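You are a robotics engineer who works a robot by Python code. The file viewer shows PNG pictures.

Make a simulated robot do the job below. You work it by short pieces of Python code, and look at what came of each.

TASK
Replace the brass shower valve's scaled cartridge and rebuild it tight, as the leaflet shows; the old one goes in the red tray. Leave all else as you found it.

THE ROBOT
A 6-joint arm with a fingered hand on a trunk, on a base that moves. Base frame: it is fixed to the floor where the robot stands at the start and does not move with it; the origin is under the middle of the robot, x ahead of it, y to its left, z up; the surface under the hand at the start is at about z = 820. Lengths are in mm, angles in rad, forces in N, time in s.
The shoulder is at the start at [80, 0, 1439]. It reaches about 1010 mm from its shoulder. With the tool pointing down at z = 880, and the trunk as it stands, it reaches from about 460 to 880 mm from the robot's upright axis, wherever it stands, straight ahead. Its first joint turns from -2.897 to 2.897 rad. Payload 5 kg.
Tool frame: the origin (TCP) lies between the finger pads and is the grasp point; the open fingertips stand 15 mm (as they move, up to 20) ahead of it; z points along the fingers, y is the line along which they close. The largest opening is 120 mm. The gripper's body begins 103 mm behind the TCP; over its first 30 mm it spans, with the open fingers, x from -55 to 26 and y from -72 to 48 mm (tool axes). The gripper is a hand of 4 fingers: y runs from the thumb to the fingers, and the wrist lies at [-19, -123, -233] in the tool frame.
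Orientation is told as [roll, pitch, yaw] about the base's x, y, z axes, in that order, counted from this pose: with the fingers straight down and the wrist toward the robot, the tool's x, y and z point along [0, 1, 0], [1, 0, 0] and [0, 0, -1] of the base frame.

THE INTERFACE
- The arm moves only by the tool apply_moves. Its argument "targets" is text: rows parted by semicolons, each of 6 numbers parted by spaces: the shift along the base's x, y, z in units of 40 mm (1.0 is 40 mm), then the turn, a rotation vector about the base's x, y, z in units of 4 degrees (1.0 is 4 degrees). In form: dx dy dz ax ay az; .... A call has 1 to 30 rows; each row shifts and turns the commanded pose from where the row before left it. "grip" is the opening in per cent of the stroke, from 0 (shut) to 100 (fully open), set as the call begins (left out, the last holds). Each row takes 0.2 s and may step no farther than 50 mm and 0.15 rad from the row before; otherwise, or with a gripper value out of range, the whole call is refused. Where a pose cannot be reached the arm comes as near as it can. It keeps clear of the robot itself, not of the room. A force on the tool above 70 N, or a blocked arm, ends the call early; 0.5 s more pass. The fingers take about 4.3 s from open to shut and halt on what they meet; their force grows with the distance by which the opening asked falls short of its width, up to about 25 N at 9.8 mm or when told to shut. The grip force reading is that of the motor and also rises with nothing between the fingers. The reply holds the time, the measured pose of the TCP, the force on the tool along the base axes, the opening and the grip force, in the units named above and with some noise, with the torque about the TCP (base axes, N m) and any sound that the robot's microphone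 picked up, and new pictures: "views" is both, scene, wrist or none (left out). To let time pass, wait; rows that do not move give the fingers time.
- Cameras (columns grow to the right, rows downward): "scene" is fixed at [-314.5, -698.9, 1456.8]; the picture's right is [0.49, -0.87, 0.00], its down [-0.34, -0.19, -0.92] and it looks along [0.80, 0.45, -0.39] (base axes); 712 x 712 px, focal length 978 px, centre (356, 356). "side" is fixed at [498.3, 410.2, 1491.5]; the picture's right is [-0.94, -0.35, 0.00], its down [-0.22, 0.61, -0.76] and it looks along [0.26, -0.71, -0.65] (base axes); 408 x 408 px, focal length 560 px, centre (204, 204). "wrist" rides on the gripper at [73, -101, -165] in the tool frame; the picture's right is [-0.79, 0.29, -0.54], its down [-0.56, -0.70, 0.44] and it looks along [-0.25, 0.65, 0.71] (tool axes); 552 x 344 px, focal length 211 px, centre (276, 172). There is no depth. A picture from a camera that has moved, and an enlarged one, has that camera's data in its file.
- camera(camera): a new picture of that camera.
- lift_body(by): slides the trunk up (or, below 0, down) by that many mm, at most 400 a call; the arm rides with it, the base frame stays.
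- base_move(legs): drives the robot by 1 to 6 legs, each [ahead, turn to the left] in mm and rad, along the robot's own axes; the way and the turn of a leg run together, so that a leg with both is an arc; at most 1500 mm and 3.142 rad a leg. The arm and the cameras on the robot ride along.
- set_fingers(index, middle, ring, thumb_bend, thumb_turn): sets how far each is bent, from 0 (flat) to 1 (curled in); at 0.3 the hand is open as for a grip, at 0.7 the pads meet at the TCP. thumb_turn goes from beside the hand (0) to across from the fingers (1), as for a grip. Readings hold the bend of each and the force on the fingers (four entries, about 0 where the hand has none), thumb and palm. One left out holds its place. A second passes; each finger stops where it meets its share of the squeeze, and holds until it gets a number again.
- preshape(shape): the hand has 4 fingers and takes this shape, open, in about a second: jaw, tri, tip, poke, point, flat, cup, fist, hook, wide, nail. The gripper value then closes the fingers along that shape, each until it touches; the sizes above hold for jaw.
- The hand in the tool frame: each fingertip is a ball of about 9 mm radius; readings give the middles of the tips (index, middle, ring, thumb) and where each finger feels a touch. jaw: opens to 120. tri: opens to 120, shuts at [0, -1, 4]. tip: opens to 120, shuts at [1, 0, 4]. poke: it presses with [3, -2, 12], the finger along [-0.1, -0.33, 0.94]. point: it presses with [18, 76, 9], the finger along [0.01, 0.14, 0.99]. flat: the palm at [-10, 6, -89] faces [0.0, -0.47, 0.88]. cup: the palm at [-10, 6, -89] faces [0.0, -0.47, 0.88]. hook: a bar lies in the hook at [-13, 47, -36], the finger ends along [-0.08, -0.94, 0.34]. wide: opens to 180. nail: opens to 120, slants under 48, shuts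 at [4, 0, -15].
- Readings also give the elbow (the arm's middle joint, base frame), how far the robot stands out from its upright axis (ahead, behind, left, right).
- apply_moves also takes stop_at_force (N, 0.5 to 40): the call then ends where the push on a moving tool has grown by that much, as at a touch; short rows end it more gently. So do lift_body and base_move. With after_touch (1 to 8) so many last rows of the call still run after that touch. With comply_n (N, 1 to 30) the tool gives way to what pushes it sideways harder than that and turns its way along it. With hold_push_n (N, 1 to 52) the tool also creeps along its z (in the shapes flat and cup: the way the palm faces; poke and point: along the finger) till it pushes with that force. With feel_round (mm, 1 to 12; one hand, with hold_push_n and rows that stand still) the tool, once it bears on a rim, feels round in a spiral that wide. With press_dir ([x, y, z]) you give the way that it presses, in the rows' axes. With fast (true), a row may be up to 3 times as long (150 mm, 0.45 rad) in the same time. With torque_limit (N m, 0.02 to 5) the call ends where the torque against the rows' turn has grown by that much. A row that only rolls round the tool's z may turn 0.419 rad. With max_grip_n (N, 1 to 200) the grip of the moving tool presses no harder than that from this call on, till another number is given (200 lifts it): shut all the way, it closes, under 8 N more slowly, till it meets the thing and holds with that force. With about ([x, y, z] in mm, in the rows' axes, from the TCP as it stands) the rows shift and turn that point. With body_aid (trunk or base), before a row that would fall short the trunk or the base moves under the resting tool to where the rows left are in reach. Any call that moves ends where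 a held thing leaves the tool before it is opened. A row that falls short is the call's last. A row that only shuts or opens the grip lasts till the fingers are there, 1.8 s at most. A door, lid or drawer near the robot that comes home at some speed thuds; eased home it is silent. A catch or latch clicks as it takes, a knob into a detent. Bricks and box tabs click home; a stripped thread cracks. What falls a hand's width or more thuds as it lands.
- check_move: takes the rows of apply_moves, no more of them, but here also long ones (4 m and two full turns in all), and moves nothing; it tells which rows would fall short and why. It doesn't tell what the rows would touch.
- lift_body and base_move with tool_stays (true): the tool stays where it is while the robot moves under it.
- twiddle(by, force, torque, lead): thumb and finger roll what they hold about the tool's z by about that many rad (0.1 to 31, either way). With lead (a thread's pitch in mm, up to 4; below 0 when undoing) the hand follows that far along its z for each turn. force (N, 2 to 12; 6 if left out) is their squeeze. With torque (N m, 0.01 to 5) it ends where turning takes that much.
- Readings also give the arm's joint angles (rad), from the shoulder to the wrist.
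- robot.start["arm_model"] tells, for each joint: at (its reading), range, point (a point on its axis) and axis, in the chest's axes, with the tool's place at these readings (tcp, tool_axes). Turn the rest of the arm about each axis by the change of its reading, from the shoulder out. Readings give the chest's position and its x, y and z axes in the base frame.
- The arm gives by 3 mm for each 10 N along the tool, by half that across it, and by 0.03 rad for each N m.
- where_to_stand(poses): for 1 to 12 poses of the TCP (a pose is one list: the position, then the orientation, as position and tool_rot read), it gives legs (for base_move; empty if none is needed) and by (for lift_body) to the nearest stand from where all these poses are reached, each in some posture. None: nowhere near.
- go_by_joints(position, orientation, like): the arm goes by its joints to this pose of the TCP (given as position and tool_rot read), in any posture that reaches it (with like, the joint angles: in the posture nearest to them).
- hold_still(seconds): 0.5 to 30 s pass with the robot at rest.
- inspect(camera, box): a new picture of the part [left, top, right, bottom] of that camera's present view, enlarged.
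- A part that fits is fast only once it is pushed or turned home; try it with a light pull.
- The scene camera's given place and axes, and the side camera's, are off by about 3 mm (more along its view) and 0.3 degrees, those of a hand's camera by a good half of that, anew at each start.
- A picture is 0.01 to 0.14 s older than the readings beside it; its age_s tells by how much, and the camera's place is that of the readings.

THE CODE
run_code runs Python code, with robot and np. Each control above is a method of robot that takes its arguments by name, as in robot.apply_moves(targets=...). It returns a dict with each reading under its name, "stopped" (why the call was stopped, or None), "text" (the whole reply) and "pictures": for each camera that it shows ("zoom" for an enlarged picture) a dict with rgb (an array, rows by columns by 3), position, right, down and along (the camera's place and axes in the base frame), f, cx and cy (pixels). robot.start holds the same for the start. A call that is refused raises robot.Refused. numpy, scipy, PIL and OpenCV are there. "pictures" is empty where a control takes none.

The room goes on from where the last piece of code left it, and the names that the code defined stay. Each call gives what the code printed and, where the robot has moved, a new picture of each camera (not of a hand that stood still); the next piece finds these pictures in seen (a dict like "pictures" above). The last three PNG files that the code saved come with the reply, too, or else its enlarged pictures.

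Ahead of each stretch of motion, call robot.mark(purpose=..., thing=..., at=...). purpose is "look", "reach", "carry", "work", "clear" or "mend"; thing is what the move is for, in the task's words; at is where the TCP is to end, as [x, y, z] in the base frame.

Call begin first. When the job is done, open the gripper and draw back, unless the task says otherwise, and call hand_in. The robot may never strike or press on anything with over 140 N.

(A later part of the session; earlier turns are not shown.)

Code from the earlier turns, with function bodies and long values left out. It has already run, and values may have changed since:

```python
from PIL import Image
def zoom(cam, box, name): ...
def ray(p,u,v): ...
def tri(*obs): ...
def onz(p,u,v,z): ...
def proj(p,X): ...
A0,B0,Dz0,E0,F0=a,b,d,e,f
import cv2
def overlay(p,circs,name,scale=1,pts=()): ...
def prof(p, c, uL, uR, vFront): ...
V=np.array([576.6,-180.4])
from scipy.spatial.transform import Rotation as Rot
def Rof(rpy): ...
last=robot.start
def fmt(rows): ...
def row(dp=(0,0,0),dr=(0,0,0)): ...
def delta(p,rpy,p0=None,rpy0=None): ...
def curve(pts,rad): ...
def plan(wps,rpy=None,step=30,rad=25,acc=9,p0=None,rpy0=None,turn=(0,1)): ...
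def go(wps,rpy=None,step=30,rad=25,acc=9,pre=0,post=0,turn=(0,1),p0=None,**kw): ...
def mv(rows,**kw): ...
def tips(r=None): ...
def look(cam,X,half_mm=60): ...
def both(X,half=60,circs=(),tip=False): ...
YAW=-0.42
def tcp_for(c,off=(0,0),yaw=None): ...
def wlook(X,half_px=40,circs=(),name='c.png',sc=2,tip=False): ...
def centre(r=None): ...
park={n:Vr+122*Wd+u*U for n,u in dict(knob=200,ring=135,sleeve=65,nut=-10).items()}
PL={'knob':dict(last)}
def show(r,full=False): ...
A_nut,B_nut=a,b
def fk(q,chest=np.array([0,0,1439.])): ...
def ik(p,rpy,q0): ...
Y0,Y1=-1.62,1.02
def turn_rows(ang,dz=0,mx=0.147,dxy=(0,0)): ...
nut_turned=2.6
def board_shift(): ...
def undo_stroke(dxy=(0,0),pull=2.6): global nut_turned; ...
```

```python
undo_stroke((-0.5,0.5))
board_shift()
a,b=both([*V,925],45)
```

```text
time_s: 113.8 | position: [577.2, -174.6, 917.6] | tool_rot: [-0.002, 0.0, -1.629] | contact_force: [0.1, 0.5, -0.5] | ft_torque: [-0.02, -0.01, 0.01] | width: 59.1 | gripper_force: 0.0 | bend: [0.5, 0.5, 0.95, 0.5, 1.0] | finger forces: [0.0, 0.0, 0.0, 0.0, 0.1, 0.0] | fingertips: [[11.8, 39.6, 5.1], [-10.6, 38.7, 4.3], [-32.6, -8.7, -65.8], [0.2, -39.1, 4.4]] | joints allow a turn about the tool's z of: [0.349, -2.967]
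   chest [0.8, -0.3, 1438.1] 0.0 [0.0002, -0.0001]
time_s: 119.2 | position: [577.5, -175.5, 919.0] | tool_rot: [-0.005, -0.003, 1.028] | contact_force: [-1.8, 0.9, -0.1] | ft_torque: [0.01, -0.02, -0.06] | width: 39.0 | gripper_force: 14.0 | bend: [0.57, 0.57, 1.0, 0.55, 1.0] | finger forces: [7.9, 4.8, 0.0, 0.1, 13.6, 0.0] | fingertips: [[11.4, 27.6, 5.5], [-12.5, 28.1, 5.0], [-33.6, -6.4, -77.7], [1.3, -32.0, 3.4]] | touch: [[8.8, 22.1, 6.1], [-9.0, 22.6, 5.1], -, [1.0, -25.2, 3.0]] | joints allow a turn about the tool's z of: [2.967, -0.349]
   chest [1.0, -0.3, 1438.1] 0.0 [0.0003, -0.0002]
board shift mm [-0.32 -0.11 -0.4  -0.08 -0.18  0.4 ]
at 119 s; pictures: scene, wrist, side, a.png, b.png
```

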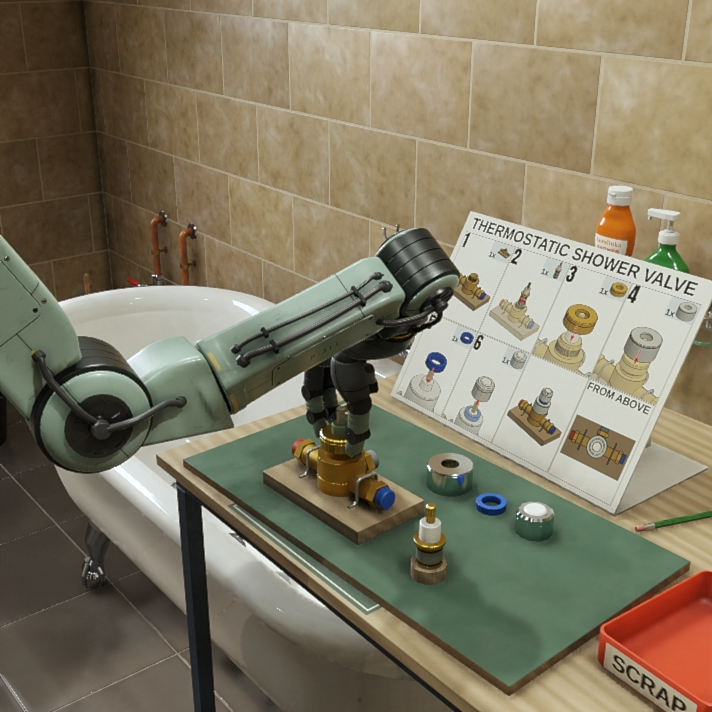

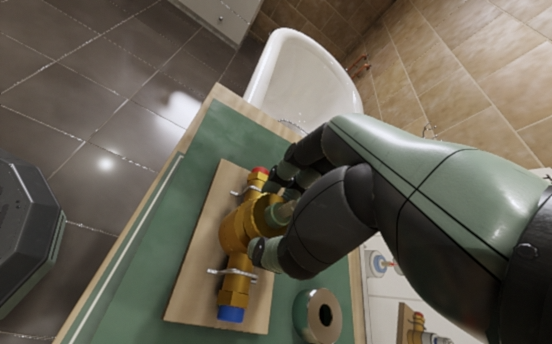

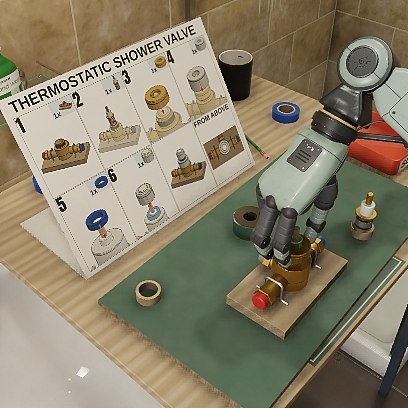

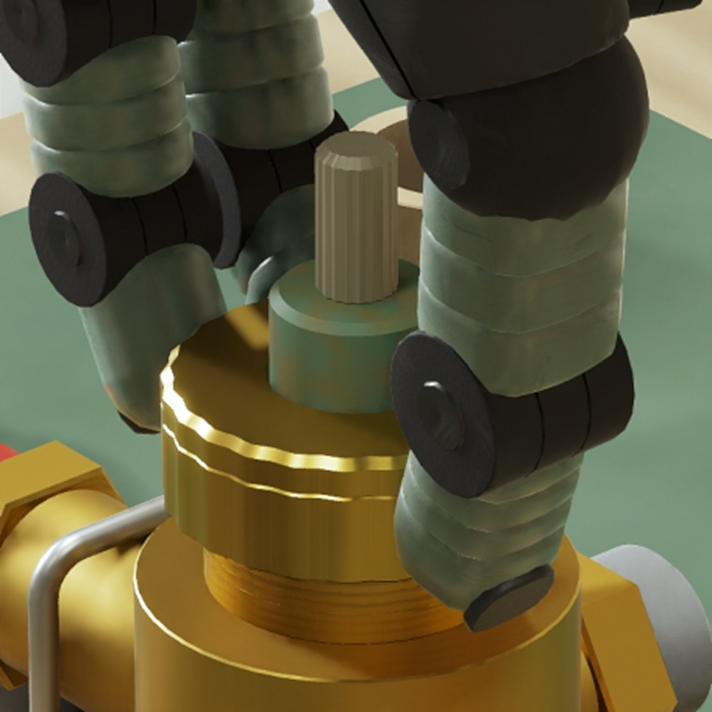

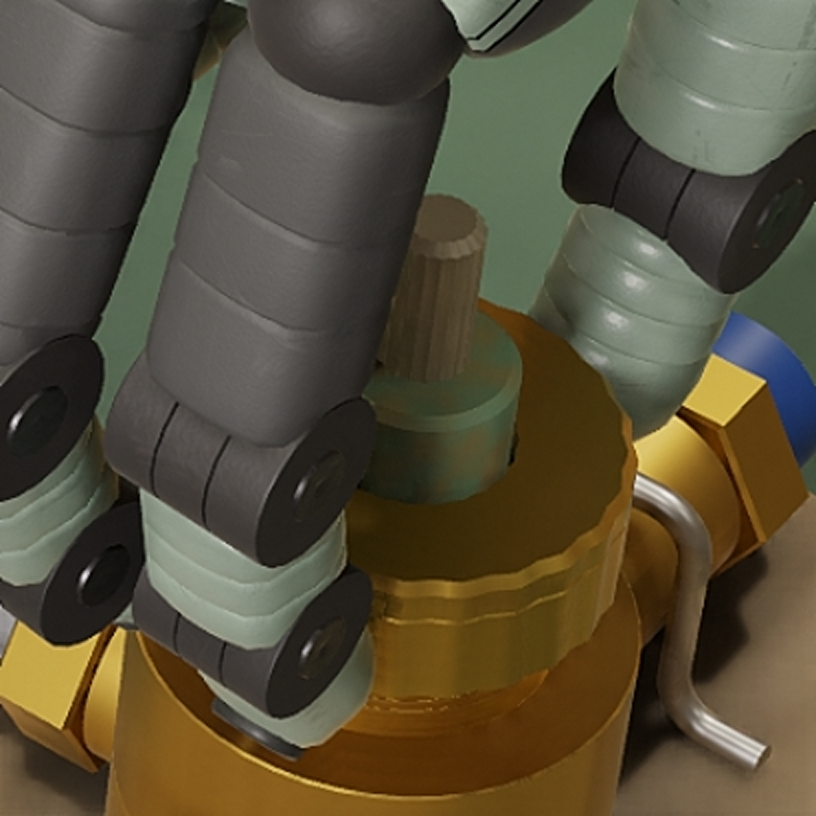

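```python
mv([row((0,0,1.2))]*4,stop_at_force=4)
a,b=both([*V,925],45)
```

```text
time_s: 120.4 | position: [577.4, -175.5, 918.9] | tool_rot: [-0.002, -0.003, 1.024] | contact_force: [-0.6, 0.3, 0.4] | ft_torque: [0.03, -0.03, -0.04] | width: 39.0 | gripper_force: 14.1 | bend: [0.57, 0.57, 1.0, 0.55, 1.0] | finger forces: [8.1, 4.9, 0.0, 0.0, 13.4, 0.0] | fingertips: [[11.4, 27.6, 5.5], [-12.5, 28.1, 5.0], [-33.6, -6.4, -77.7], [1.3, -32.0, 3.4]] | touch: [[9.1, 22.4, 4.7], [-9.2, 22.0, 5.4], -, [1.2, -24.5, 2.8]] | joints allow a turn about the tool's z of: [2.967, -0.349] | stopped in row 3: the force on the tool changed by as much as was asked; the commanded pose now lies on the row's line, as far along as the tool got
   chest [0.8, -0.3, 1438.1] 0.0 [0.0002, -0.0001]
at 120 s; pictures: scene, wrist, side, a.png, b.png
```

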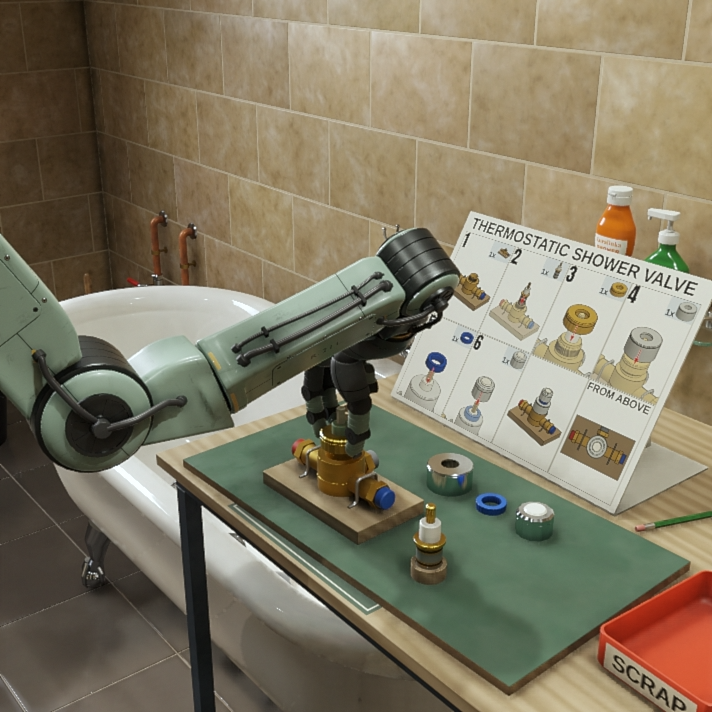

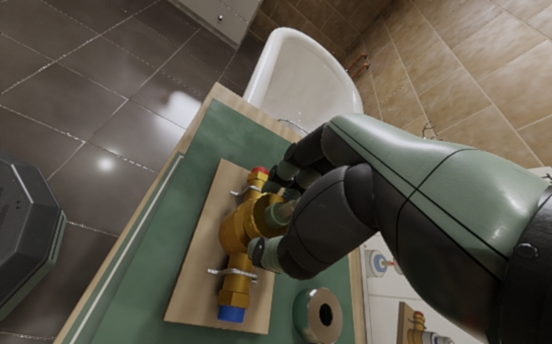

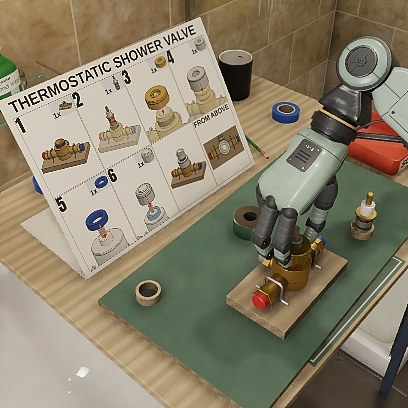

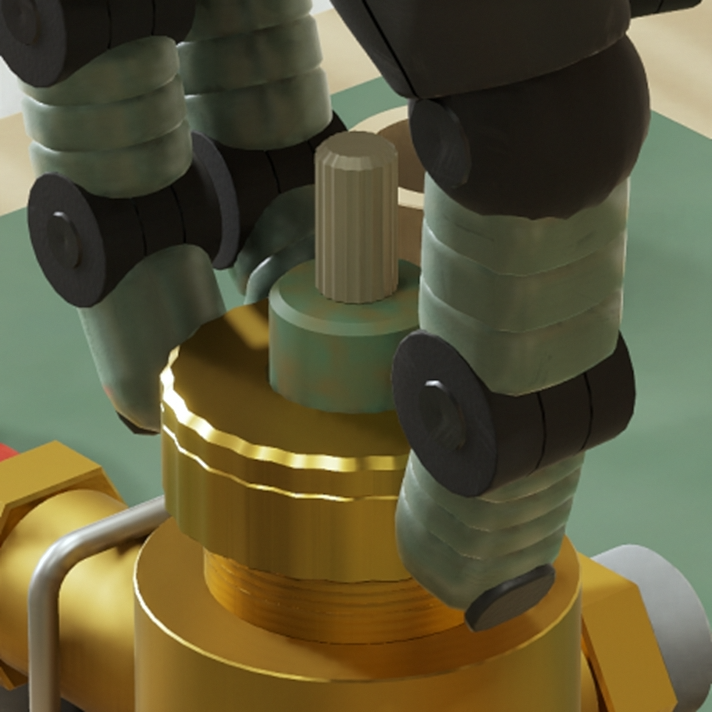

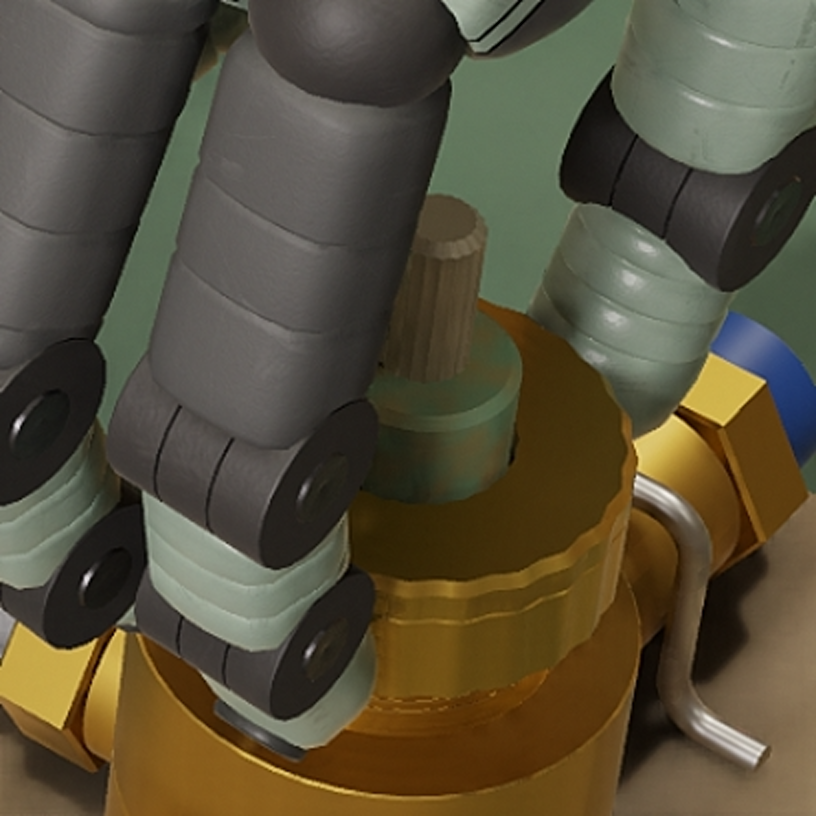

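```python
def nut_rise(p=None,cols=(345,368)):
    p=p or look('scene',[*V,925],45);im=p['rgb'][:,cols[0]:cols[1]].astype(float).mean(1)
    s=(im[:,0]-im[:,2])/(im.sum(1)+1)
    for v in range(305,470):
        if (s[v:v+8]>0.36).all(): return (436.5-v)/6.95
print(nut_rise(A_nut),nut_rise())
for k in range(3):
    undo_stroke((0,0),4.0)
    h_=nut_rise();print('turned',nut_turned,'rise',h_,'expected',nut_turned*1.5/6.283)
    if last['stopped'] or h_ is None or abs(h_-nut_turned*1.68/6.283)>0.8 or last['contact_force'][2]>-1.8: break
board_shift()
a,b=both([*V,925],45)
```

```text
-0.07194244604316546 3.093525179856115
time_s: 124.5 | position: [577.1, -175.6, 919.3] | tool_rot: [0.002, 0.001, -1.617] | contact_force: [-0.7, -0.6, 0.2] | ft_torque: [0.05, 0.0, -0.04] | width: 60.0 | gripper_force: 0.0 | bend: [0.5, 0.5, 0.95, 0.5, 1.0] | finger forces: [0.0, 0.0, 0.0, 0.1, 0.1, 0.1] | fingertips: [[11.5, 38.8, 4.6], [-11.3, 39.5, 5.3], [-33.4, -8.8, -64.9], [-0.1, -40.2, 3.0]] | joints allow a turn about the tool's z of: [0.349, -2.967]
   chest [0.3, -0.2, 1438.1] 0.0 [-0.0001, -0.0001]
time_s: 129.9 | position: [576.4, -174.6, 921.1] | tool_rot: [0.0, -0.006, 1.021] | contact_force: [-3.3, 0.7, -5.4] | ft_torque: [0.0, 0.04, -0.05] | width: 41.4 | gripper_force: 13.4 | bend: [0.57, 0.57, 1.0, 0.55, 1.0] | finger forces: [5.9, 6.5, 0.0, 0.0, 13.3, 0.0] | fingertips: [[12.2, 28.3, 4.9], [-10.6, 29.8, 4.7], [-33.3, -6.2, -77.9], [-0.4, -32.5, 3.3]] | touch: [[8.9, 21.3, 5.2], [-7.5, 23.3, 5.0], -, [0.6, -24.9, 2.6]] | joints allow a turn about the tool's z of: [2.967, -0.349]
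   chest [1.1, -0.9, 1437.7] -0.0001 [0.0001, -0.0004]
turned 15.800000000000002 rise 3.8129496402877696 expected 3.772083399649849
time_s: 134.9 | position: [579.2, -175.4, 919.1] | tool_rot: [0.001, 0.003, -1.627] | contact_force: [0.7, -0.2, -0.2] | ft_torque: [-0.03, 0.01, 0.05] | width: 59.8 | gripper_force: 0.0 | bend: [0.5, 0.5, 0.95, 0.5, 1.0] | finger forces: [0.0, 0.1, 0.0, 0.0, 0.1, 0.0] | fingertips: [[10.4, 39.4, 4.2], [-11.0, 39.2, 4.6], [-33.1, -7.6, -65.7], [-0.2, -40.0, 3.4]] | joints allow a turn about the tool's z of: [0.349, -2.967]
   chest [1.3, -0.4, 1437.8] 0.0 [0.0001, -0.0001]
time_s: 140.5 | position: [575.7, -174.7, 921.5] | tool_rot: [-0.004, 0.0, 1.028] | contact_force: [-2.3, 0.8, -3.7] | ft_torque: [-0.02, 0.03, -0.04] | width: 39.7 | gripper_force: 14.2 | bend: [0.57, 0.57, 1.0, 0.57, 1.0] | finger forces: [5.7, 6.5, 0.0, 0.0, 12.5, 0.0] | fingertips: [[11.3, 28.3, 3.7], [-12.0, 28.4, 5.0], [-34.2, -4.6, -78.4], [1.1, -30.6, 4.2]] | touch: [[9.9, 24.1, 5.0], [-9.2, 22.8, 4.9], -, [0.5, -24.1, 3.9]] | joints allow a turn about the tool's z of: [2.967, -0.349]
   chest [1.3, -0.5, 1437.7] -0.0001 [0.0001, -0.0002]
turned 18.44 rise 4.532374100719425 expected 4.402355562629317
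time_s: 145.4 | position: [578.2, -175.7, 919.2] | tool_rot: [0.003, -0.001, -1.63] | contact_force: [0.8, -0.3, 0.5] | ft_torque: [0.02, 0.02, 0.03] | width: 59.1 | gripper_force: 0.0 | bend: [0.5, 0.5, 0.95, 0.51, 1.0] | finger forces: [0.0, 0.1, 0.1, 0.1, 0.1, 0.1] | fingertips: [[11.4, 38.2, 4.7], [-11.9, 38.9, 5.0], [-32.9, -8.2, -65.5], [-0.2, -40.1, 4.0]] | joints allow a turn about the tool's z of: [0.349, -2.967]
   chest [-0.0, -0.1, 1437.8] 0.0 [0.0002, 0.0]
time_s: 150.9 | position: [576.5, -174.6, 922.6] | tool_rot: [-0.004, -0.001, 1.028] | contact_force: [-0.1, -0.5, -0.1] | ft_torque: [0.01, -0.03, -0.02] | width: 39.5 | gripper_force: 9.4 | bend: [0.57, 0.57, 1.0, 0.56, 1.0] | finger forces: [4.9, 7.4, 0.0, 0.0, 12.1, 0.0] | fingertips: [[11.5, 27.4, 5.6], [-10.7, 27.8, 4.8], [-32.8, -3.8, -78.0], [0.3, -31.0, 4.0]] | touch: [[9.0, 21.3, 4.8], [-8.1, 21.6, 4.9], -, [0.4, -24.7, 4.3]] | joints allow a turn about the tool's z of: [2.967, -0.349]
   chest [-0.2, -0.3, 1437.8] 0.0 [0.0001, -0.0001]
turned 21.080000000000002 rise 8.417266187050359 expected 5.032627725608786
board shift mm [-0.19 -0.16 -0.34 -0.13 -0.27  0.4 ]
at 151 s; pictures: scene, wrist, side, a.png, b.png
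```

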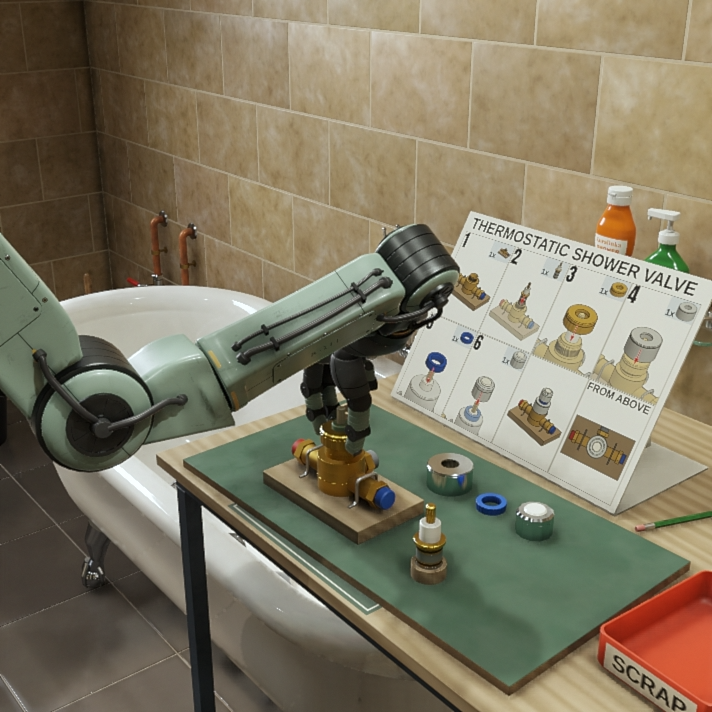

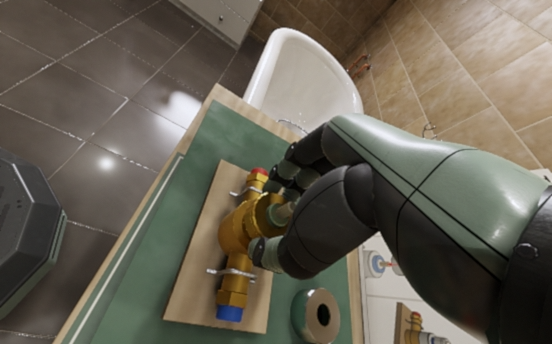

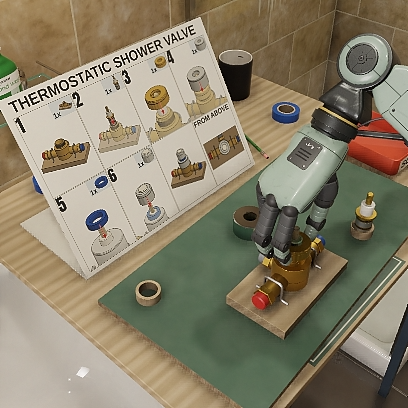

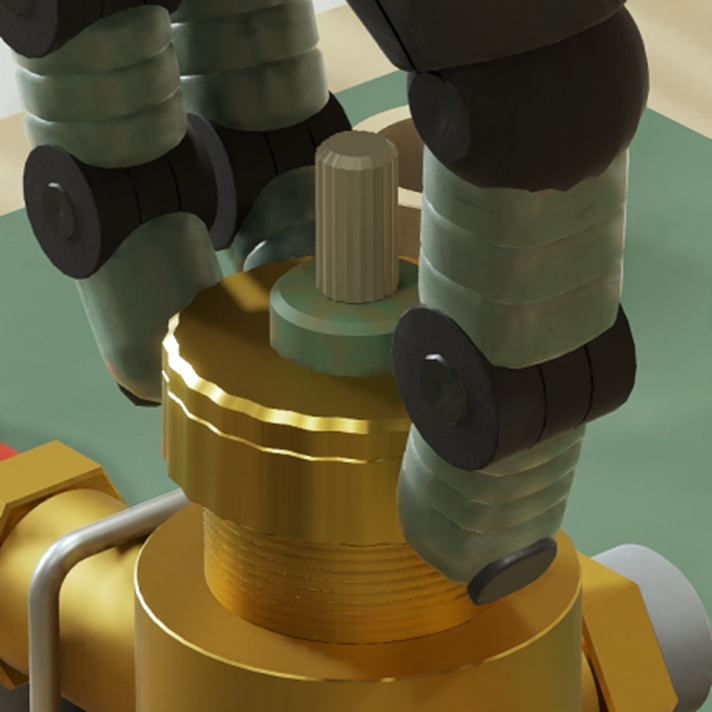

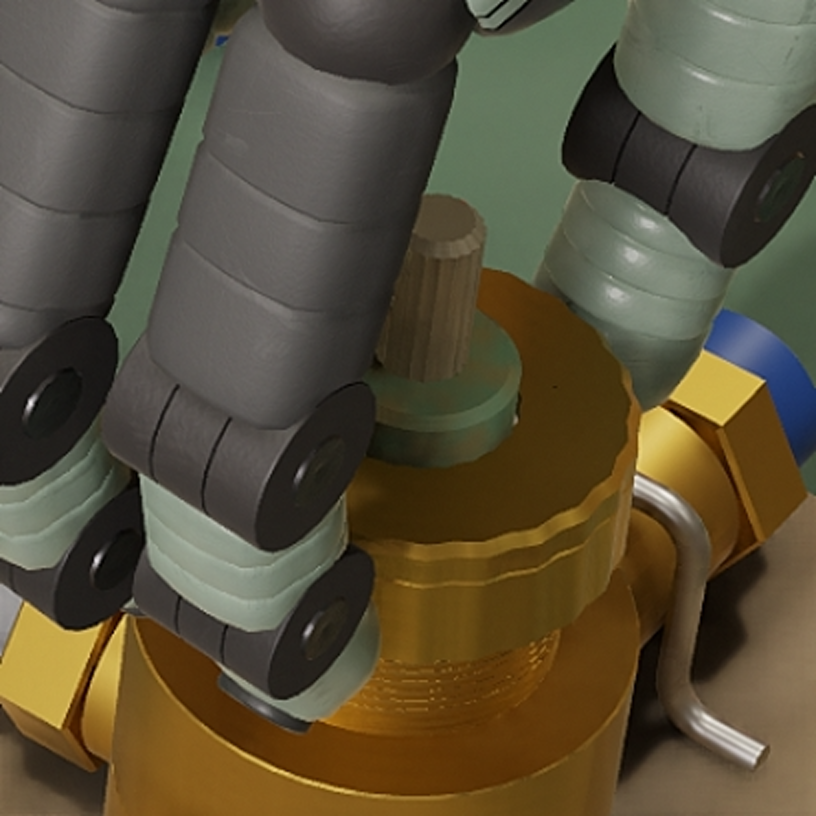

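```python
P=park['nut'];p=last['position']
robot.mark(purpose='carry',thing='brass retaining nut, to the mat',at=[*P,847])
rows=[row((0,0,z)) for z in (2,4,6)]
rows+=plan([[p[0],p[1],992],[*P,986],[*P,852]],[0,0,YAW],step=30,rad=[16,55],acc=11,p0=[p[0],p[1],p[2]+12],turn=(0.14,0.92))
mv(rows)
if not last['stopped']: mv([row((0,0,-2))]*6,stop_at_force=2)
c=look('scene',[P[0],P[1]-4,850],55);Image.fromarray(c['rgb']).save('c.png')
a,b=both([*V,925],45);A_old,B_old=a,b
```

```text
time_s: 155.6 | position: [696.7, -207.4, 851.2] | tool_rot: [0.009, 0.002, -0.417] | contact_force: [-0.4, -0.1, -1.0] | ft_torque: [0.01, 0.0, -0.01] | width: 39.5 | gripper_force: 13.9 | bend: [0.57, 0.57, 1.0, 0.56, 1.0] | finger forces: [5.5, 7.4, 0.0, 0.0, 13.4, 0.1] | fingertips: [[11.7, 27.9, 4.2], [-12.2, 28.3, 4.5], [-32.8, -3.8, -78.0], [1.4, -32.2, 3.7]] | touch: [[8.4, 21.7, 5.2], [-9.2, 22.8, 5.1], -, [0.1, -24.8, 4.4]] | joints allow a turn about the tool's z of: [1.571, -1.396]
   chest [-0.2, -0.1, 1437.8] 0.0 [0.0001, 0.0]
time_s: 156.9 | position: [696.5, -206.9, 846.9] | tool_rot: [0.005, 0.0, -0.419] | contact_force: [-0.3, 0.7, -0.6] | ft_torque: [-0.02, -0.02, -0.01] | width: 39.5 | gripper_force: 13.9 | bend: [0.57, 0.57, 1.0, 0.56, 1.0] | finger forces: [5.5, 9.5, 0.0, 0.1, 14.0, 0.1] | fingertips: [[11.7, 27.9, 4.2], [-12.2, 28.3, 4.5], [-32.8, -3.8, -78.0], [-0.1, -31.9, 4.6]] | touch: [[8.5, 21.3, 4.0], [-10.2, 22.5, 6.1], -, [-1.0, -24.5, 4.1]] | joints allow a turn about the tool's z of: [1.571, -1.396] | stopped in row 4: the force on the tool changed by as much as was asked; the commanded pose now lies on the row's line, as far along as the tool got
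   chest [-0.3, -0.2, 1437.8] 0.0 [0.0, -0.0001]
at 157 s; pictures: scene, wrist, side, c.png, a.png, b.png
```

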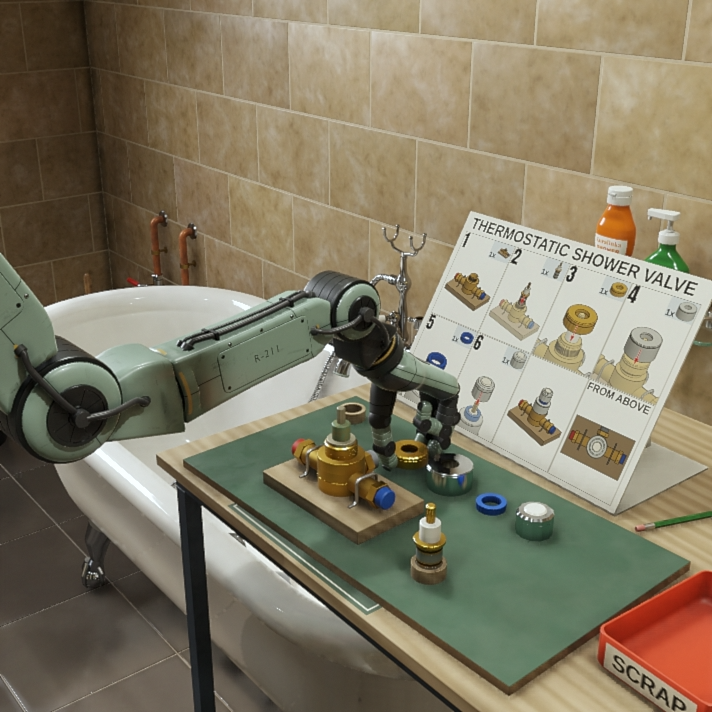

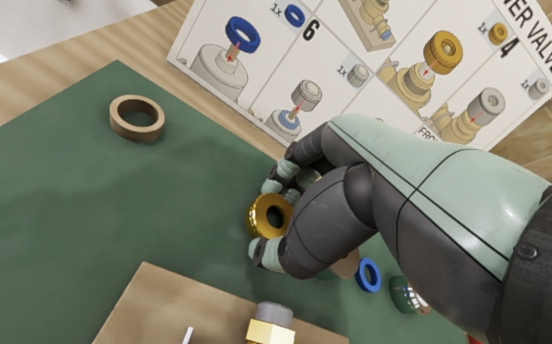

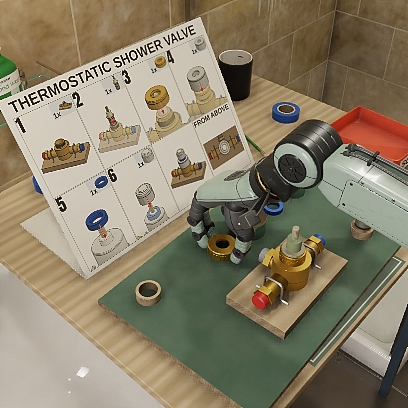

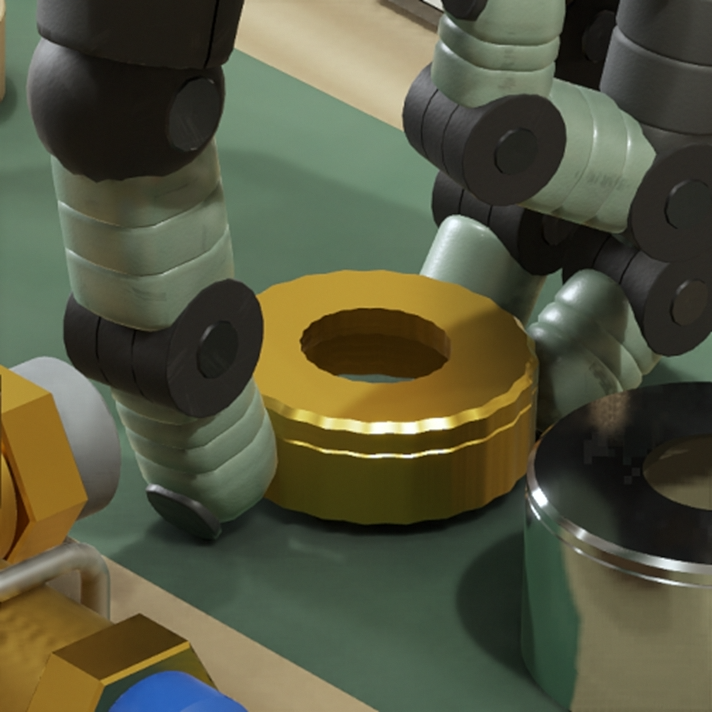

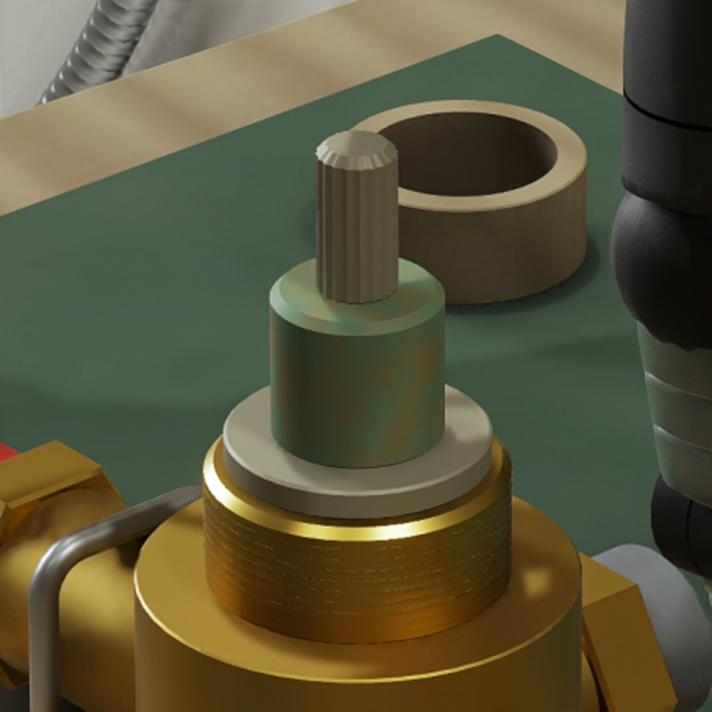

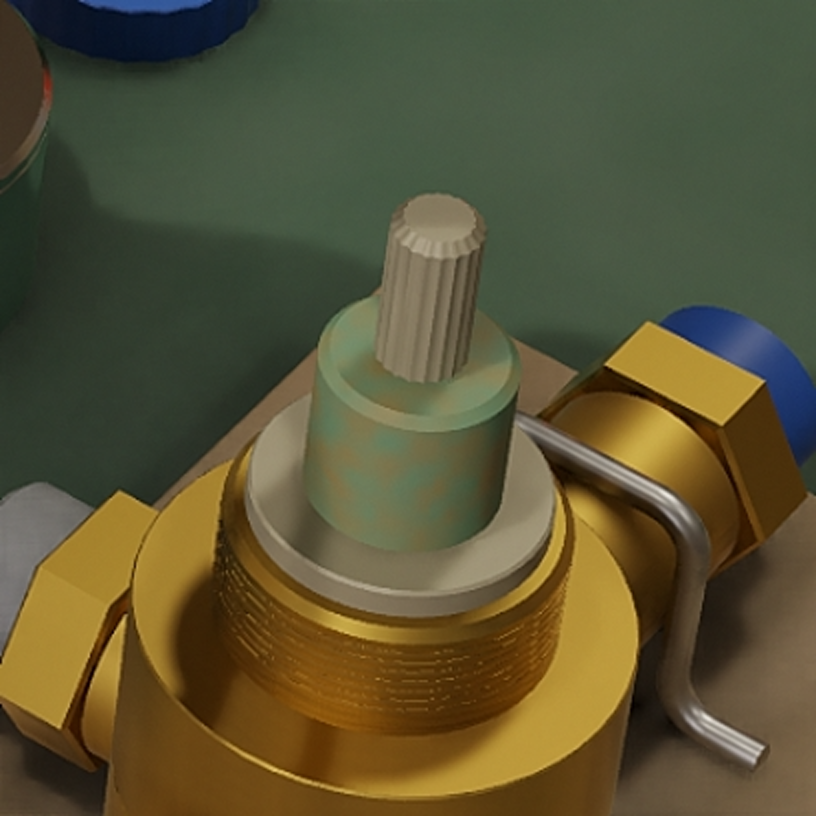

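```python
PL['nut']=dict(last)
robot.mark(purpose='clear',thing='brass retaining nut',at=[*P,880])
mv([row((0,0,-0.8)),row(),row(),row()],grip=49)
Vr=np.array([576.7,-174.3])
T=tcp_for(Vr,(0.2,0))
robot.mark(purpose='reach',thing='scaled cartridge',at=[*T,930])
p=last['position']
go([[p[0],p[1],985],[*T,990],[*T,962]],[0,0,YAW],step=38,rad=[50,22],acc=11)
N1=look('scene',[P[0],P[1]-4,842],40);N2=look('side',[P[0],P[1]-4,842],40)
go([[*T,930]],[0,0,YAW],step=8,acc=4,grip=27)
a,b=both([*V,930],45)
Image.fromarray(np.hstack([N1['rgb'],cv2.resize(N2['rgb'],(712,712))])).save('c.png')
```

```text
time_s: 158.8 | position: [696.4, -206.9, 846.7] | tool_rot: [0.005, 0.0, -0.419] | contact_force: [0.4, -1.5, 0.4] | mean force: [0.51, -0.39, 0.72] | ft_torque: [-0.04, -0.03, 0.01] | width: 59.7 | gripper_force: 0.0 | bend: [0.5, 0.51, 0.95, 0.5, 1.0] | finger forces: [0.0, 0.8, 0.0, 0.1, 0.0, 0.1] | fingertips: [[10.9, 38.5, 4.9], [-11.0, 37.8, 5.3], [-32.5, -8.5, -65.9], [-0.5, -39.8, 3.3]] | touch: [-, [-15.7, 37.2, 15.6], -, -] | joints allow a turn about the tool's z of: [1.571, -1.396]
   chest [-0.3, -0.2, 1437.8] 0.0 [0.0, 0.0]
time_s: 161.5 | position: [575.7, -175.7, 963.7] | tool_rot: [0.0, 0.0, -0.42] | contact_force: [-0.5, 0.1, 0.2] | ft_torque: [0.03, 0.0, 0.01] | width: 59.8 | gripper_force: 0.1 | bend: [0.5, 0.5, 0.95, 0.5, 1.0] | finger forces: [0.0, 0.0, 0.0, 0.0, 0.0, 0.0] | fingertips: [[10.9, 38.5, 4.9], [-11.6, 37.9, 4.9], [-32.5, -8.5, -65.9], [-0.5, -39.8, 3.3]] | joints allow a turn about the tool's z of: [1.222, -1.571]
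   chest [-0.4, -0.1, 1437.8] 0.0 [-0.0001, 0.0]
time_s: 163.2 | position: [578.4, -172.1, 928.1] | tool_rot: [0.001, 0.002, -0.421] | contact_force: [-0.3, 0.2, -0.8] | ft_torque: [-0.02, 0.01, -0.02] | width: 33.4 | gripper_force: 0.1 | bend: [0.6, 0.6, 0.95, 0.59, 1.0] | finger forces: [0.0, 0.0, 0.0, 0.0, 0.1, 0.1] | fingertips: [[10.6, 25.3, 4.0], [-11.2, 25.0, 4.5], [-32.6, -8.1, -64.9], [0.0, -25.6, 2.6]] | joints allow a turn about the tool's z of: [1.396, -1.745]
   chest [-0.2, -0.2, 1437.8] 0.0 [0.0001, 0.0]
at 163 s; pictures: scene, wrist, side, a.png, b.png, c.png
```

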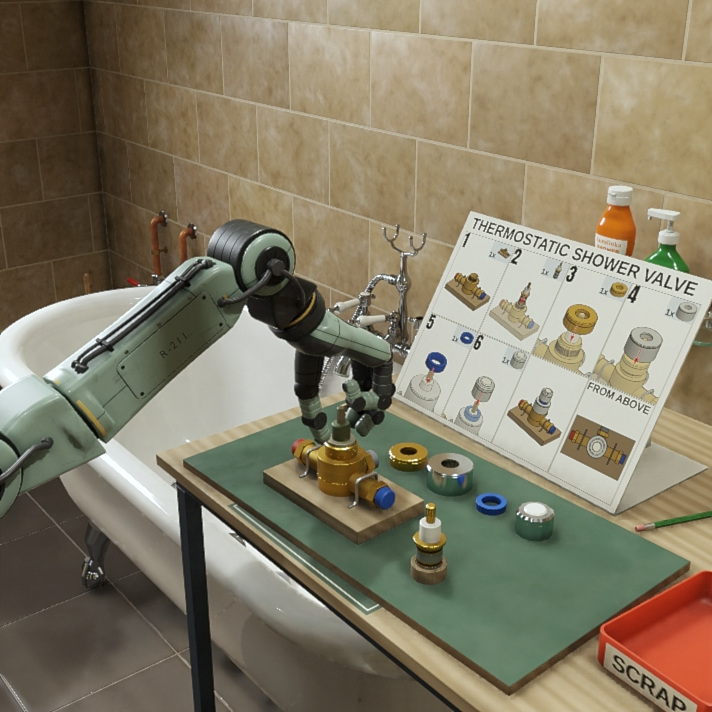

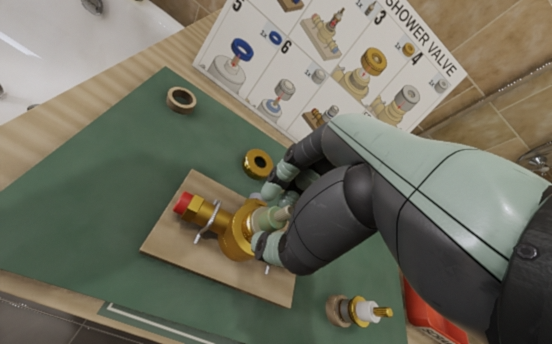

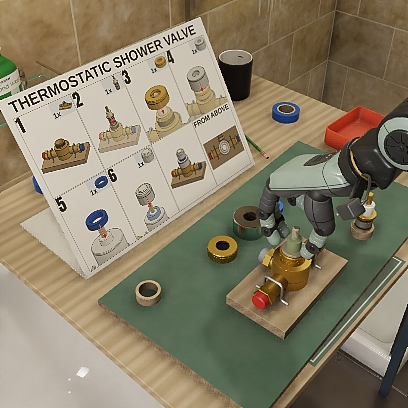

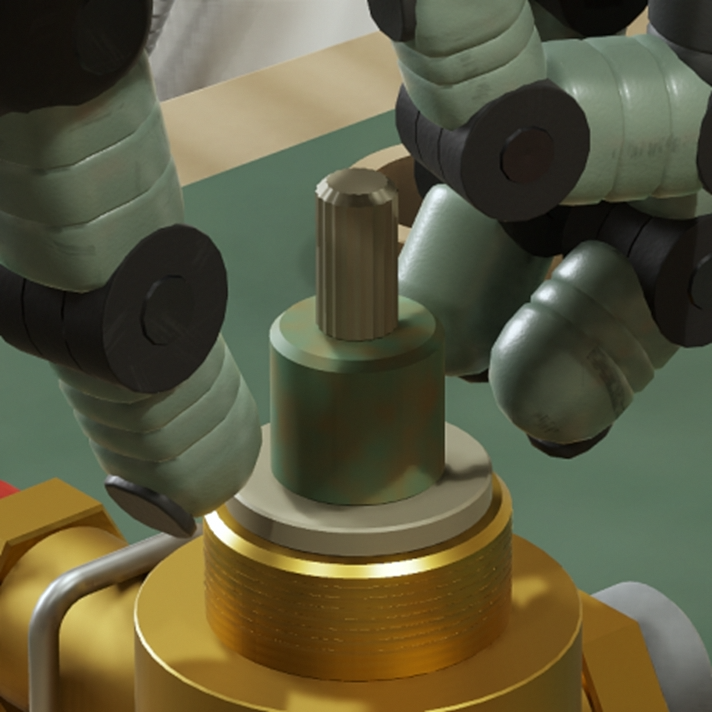

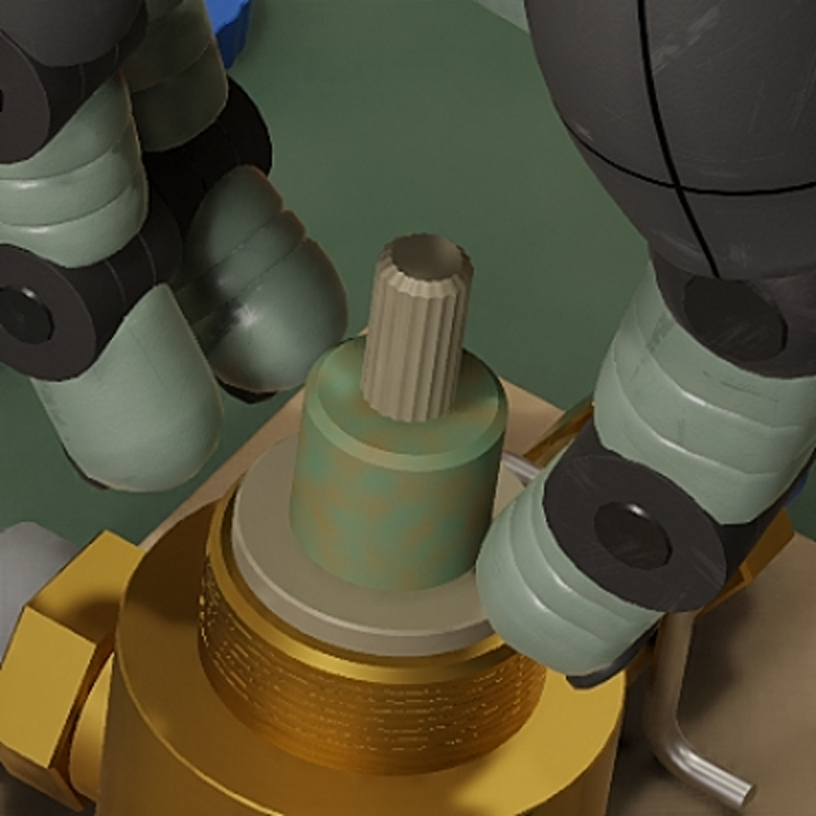

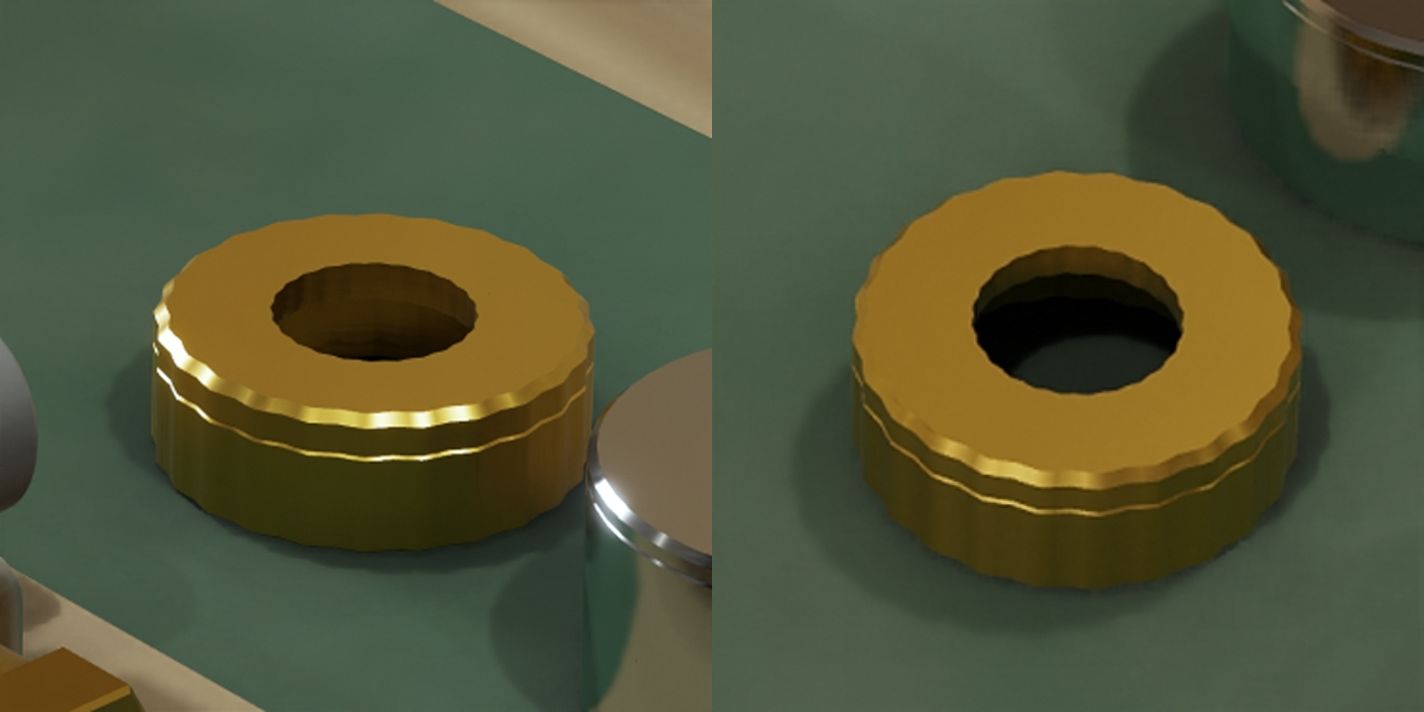

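```python
print('nut parked (camera)',tri((N1,374,311),(N2,(1078-712)*408/712,320*408/712)))
cmd=np.array([578.1,-172.5,928.2]);cmdR=np.array([0.,0.,YAW])
def mv(rows,gain=0.35,**kw):
    global cmd,cmdR
    r=show(robot.apply_moves(targets=fmt(rows),**kw));F=np.array(r['contact_force'])
    meas=np.array(r['position'])-F*[0.15,0.15,0.3]*(np.abs(F)>1.5);A_=np.array(rows)
    if r['stopped'] or 'hold_push_n' in kw or 'comply_n' in kw:
        tot=A_[:,:3].sum(0)*40
        if np.linalg.norm(tot[:2])<0.3 and 'comply_n' not in kw and 'feel_round' not in kw: cmd=np.r_[cmd[:2]+gain*(meas[:2]-cmd[:2]),meas[2]]
        else: cmd=meas
        cmdR=np.array(r['tool_rot'])
    else:
        cmd=cmd+A_[:,:3].sum(0)*40;cmd=cmd+gain*(meas-cmd)
        R=Rot.from_euler('xyz',cmdR)
        for q in A_: R=Rot.from_rotvec(np.radians(q[3:]*4))*R
        cmdR=R.as_euler('xyz');cmdR=cmdR+0.3*(np.array(r['tool_rot'])-cmdR)
    print('   cmd',cmd,np.round(cmdR,3).tolist());return r
def go(wps,rpy=None,step=30,rad=25,acc=9,pre=0,post=0,turn=(0,1),**kw):
    return mv([row()]*pre+plan(wps,rpy,step,rad,acc,turn=turn,p0=cmd,rpy0=cmdR)+[row()]*post,gain=0.2,**kw)
mv([row((-1.4,-1.9,1.8)),row()],grip=0,max_grip_n=25)
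print(centre())
a,b=both([*V,930],45)
```

```text
nut parked (camera) (array([ 694.97, -212.03,  847.85]), [0.55, 0.55])
time_s: 164.1 | position: [576.2, -174.7, 930.7] | tool_rot: [0.001, 0.002, -0.421] | contact_force: [0.9, -0.7, 0.0] | ft_torque: [-0.04, -0.04, -0.02] | width: 17.4 | gripper_force: 0.0 | bend: [0.65, 0.66, 0.95, 0.63, 1.0] | finger forces: [0.5, 0.9, 0.0, 0.0, 0.6, 0.0] | fingertips: [[10.4, 15.7, 5.6], [-11.1, 14.9, 5.3], [-32.6, -8.1, -64.9], [0.5, -20.2, 2.5]] | touch: [[6.2, 9.8, 5.3], [-7.8, 8.1, 5.3], -, [0.2, -9.5, 3.2]] | joints allow a turn about the tool's z of: [1.396, -1.745]
   chest [-0.3, -0.1, 1437.8] 0.0 [0.0, 0.0]
   cmd [ 576.53 -174.5   930.25] [0.0, 0.001, -0.42]
(array([0.15, 1.1 , 4.6 ]), np.float64(10.597178640088165), array([ 577.26, -175.  ,  926.1 ]))
at 164 s; pictures: scene, wrist, side, a.png, b.png
```

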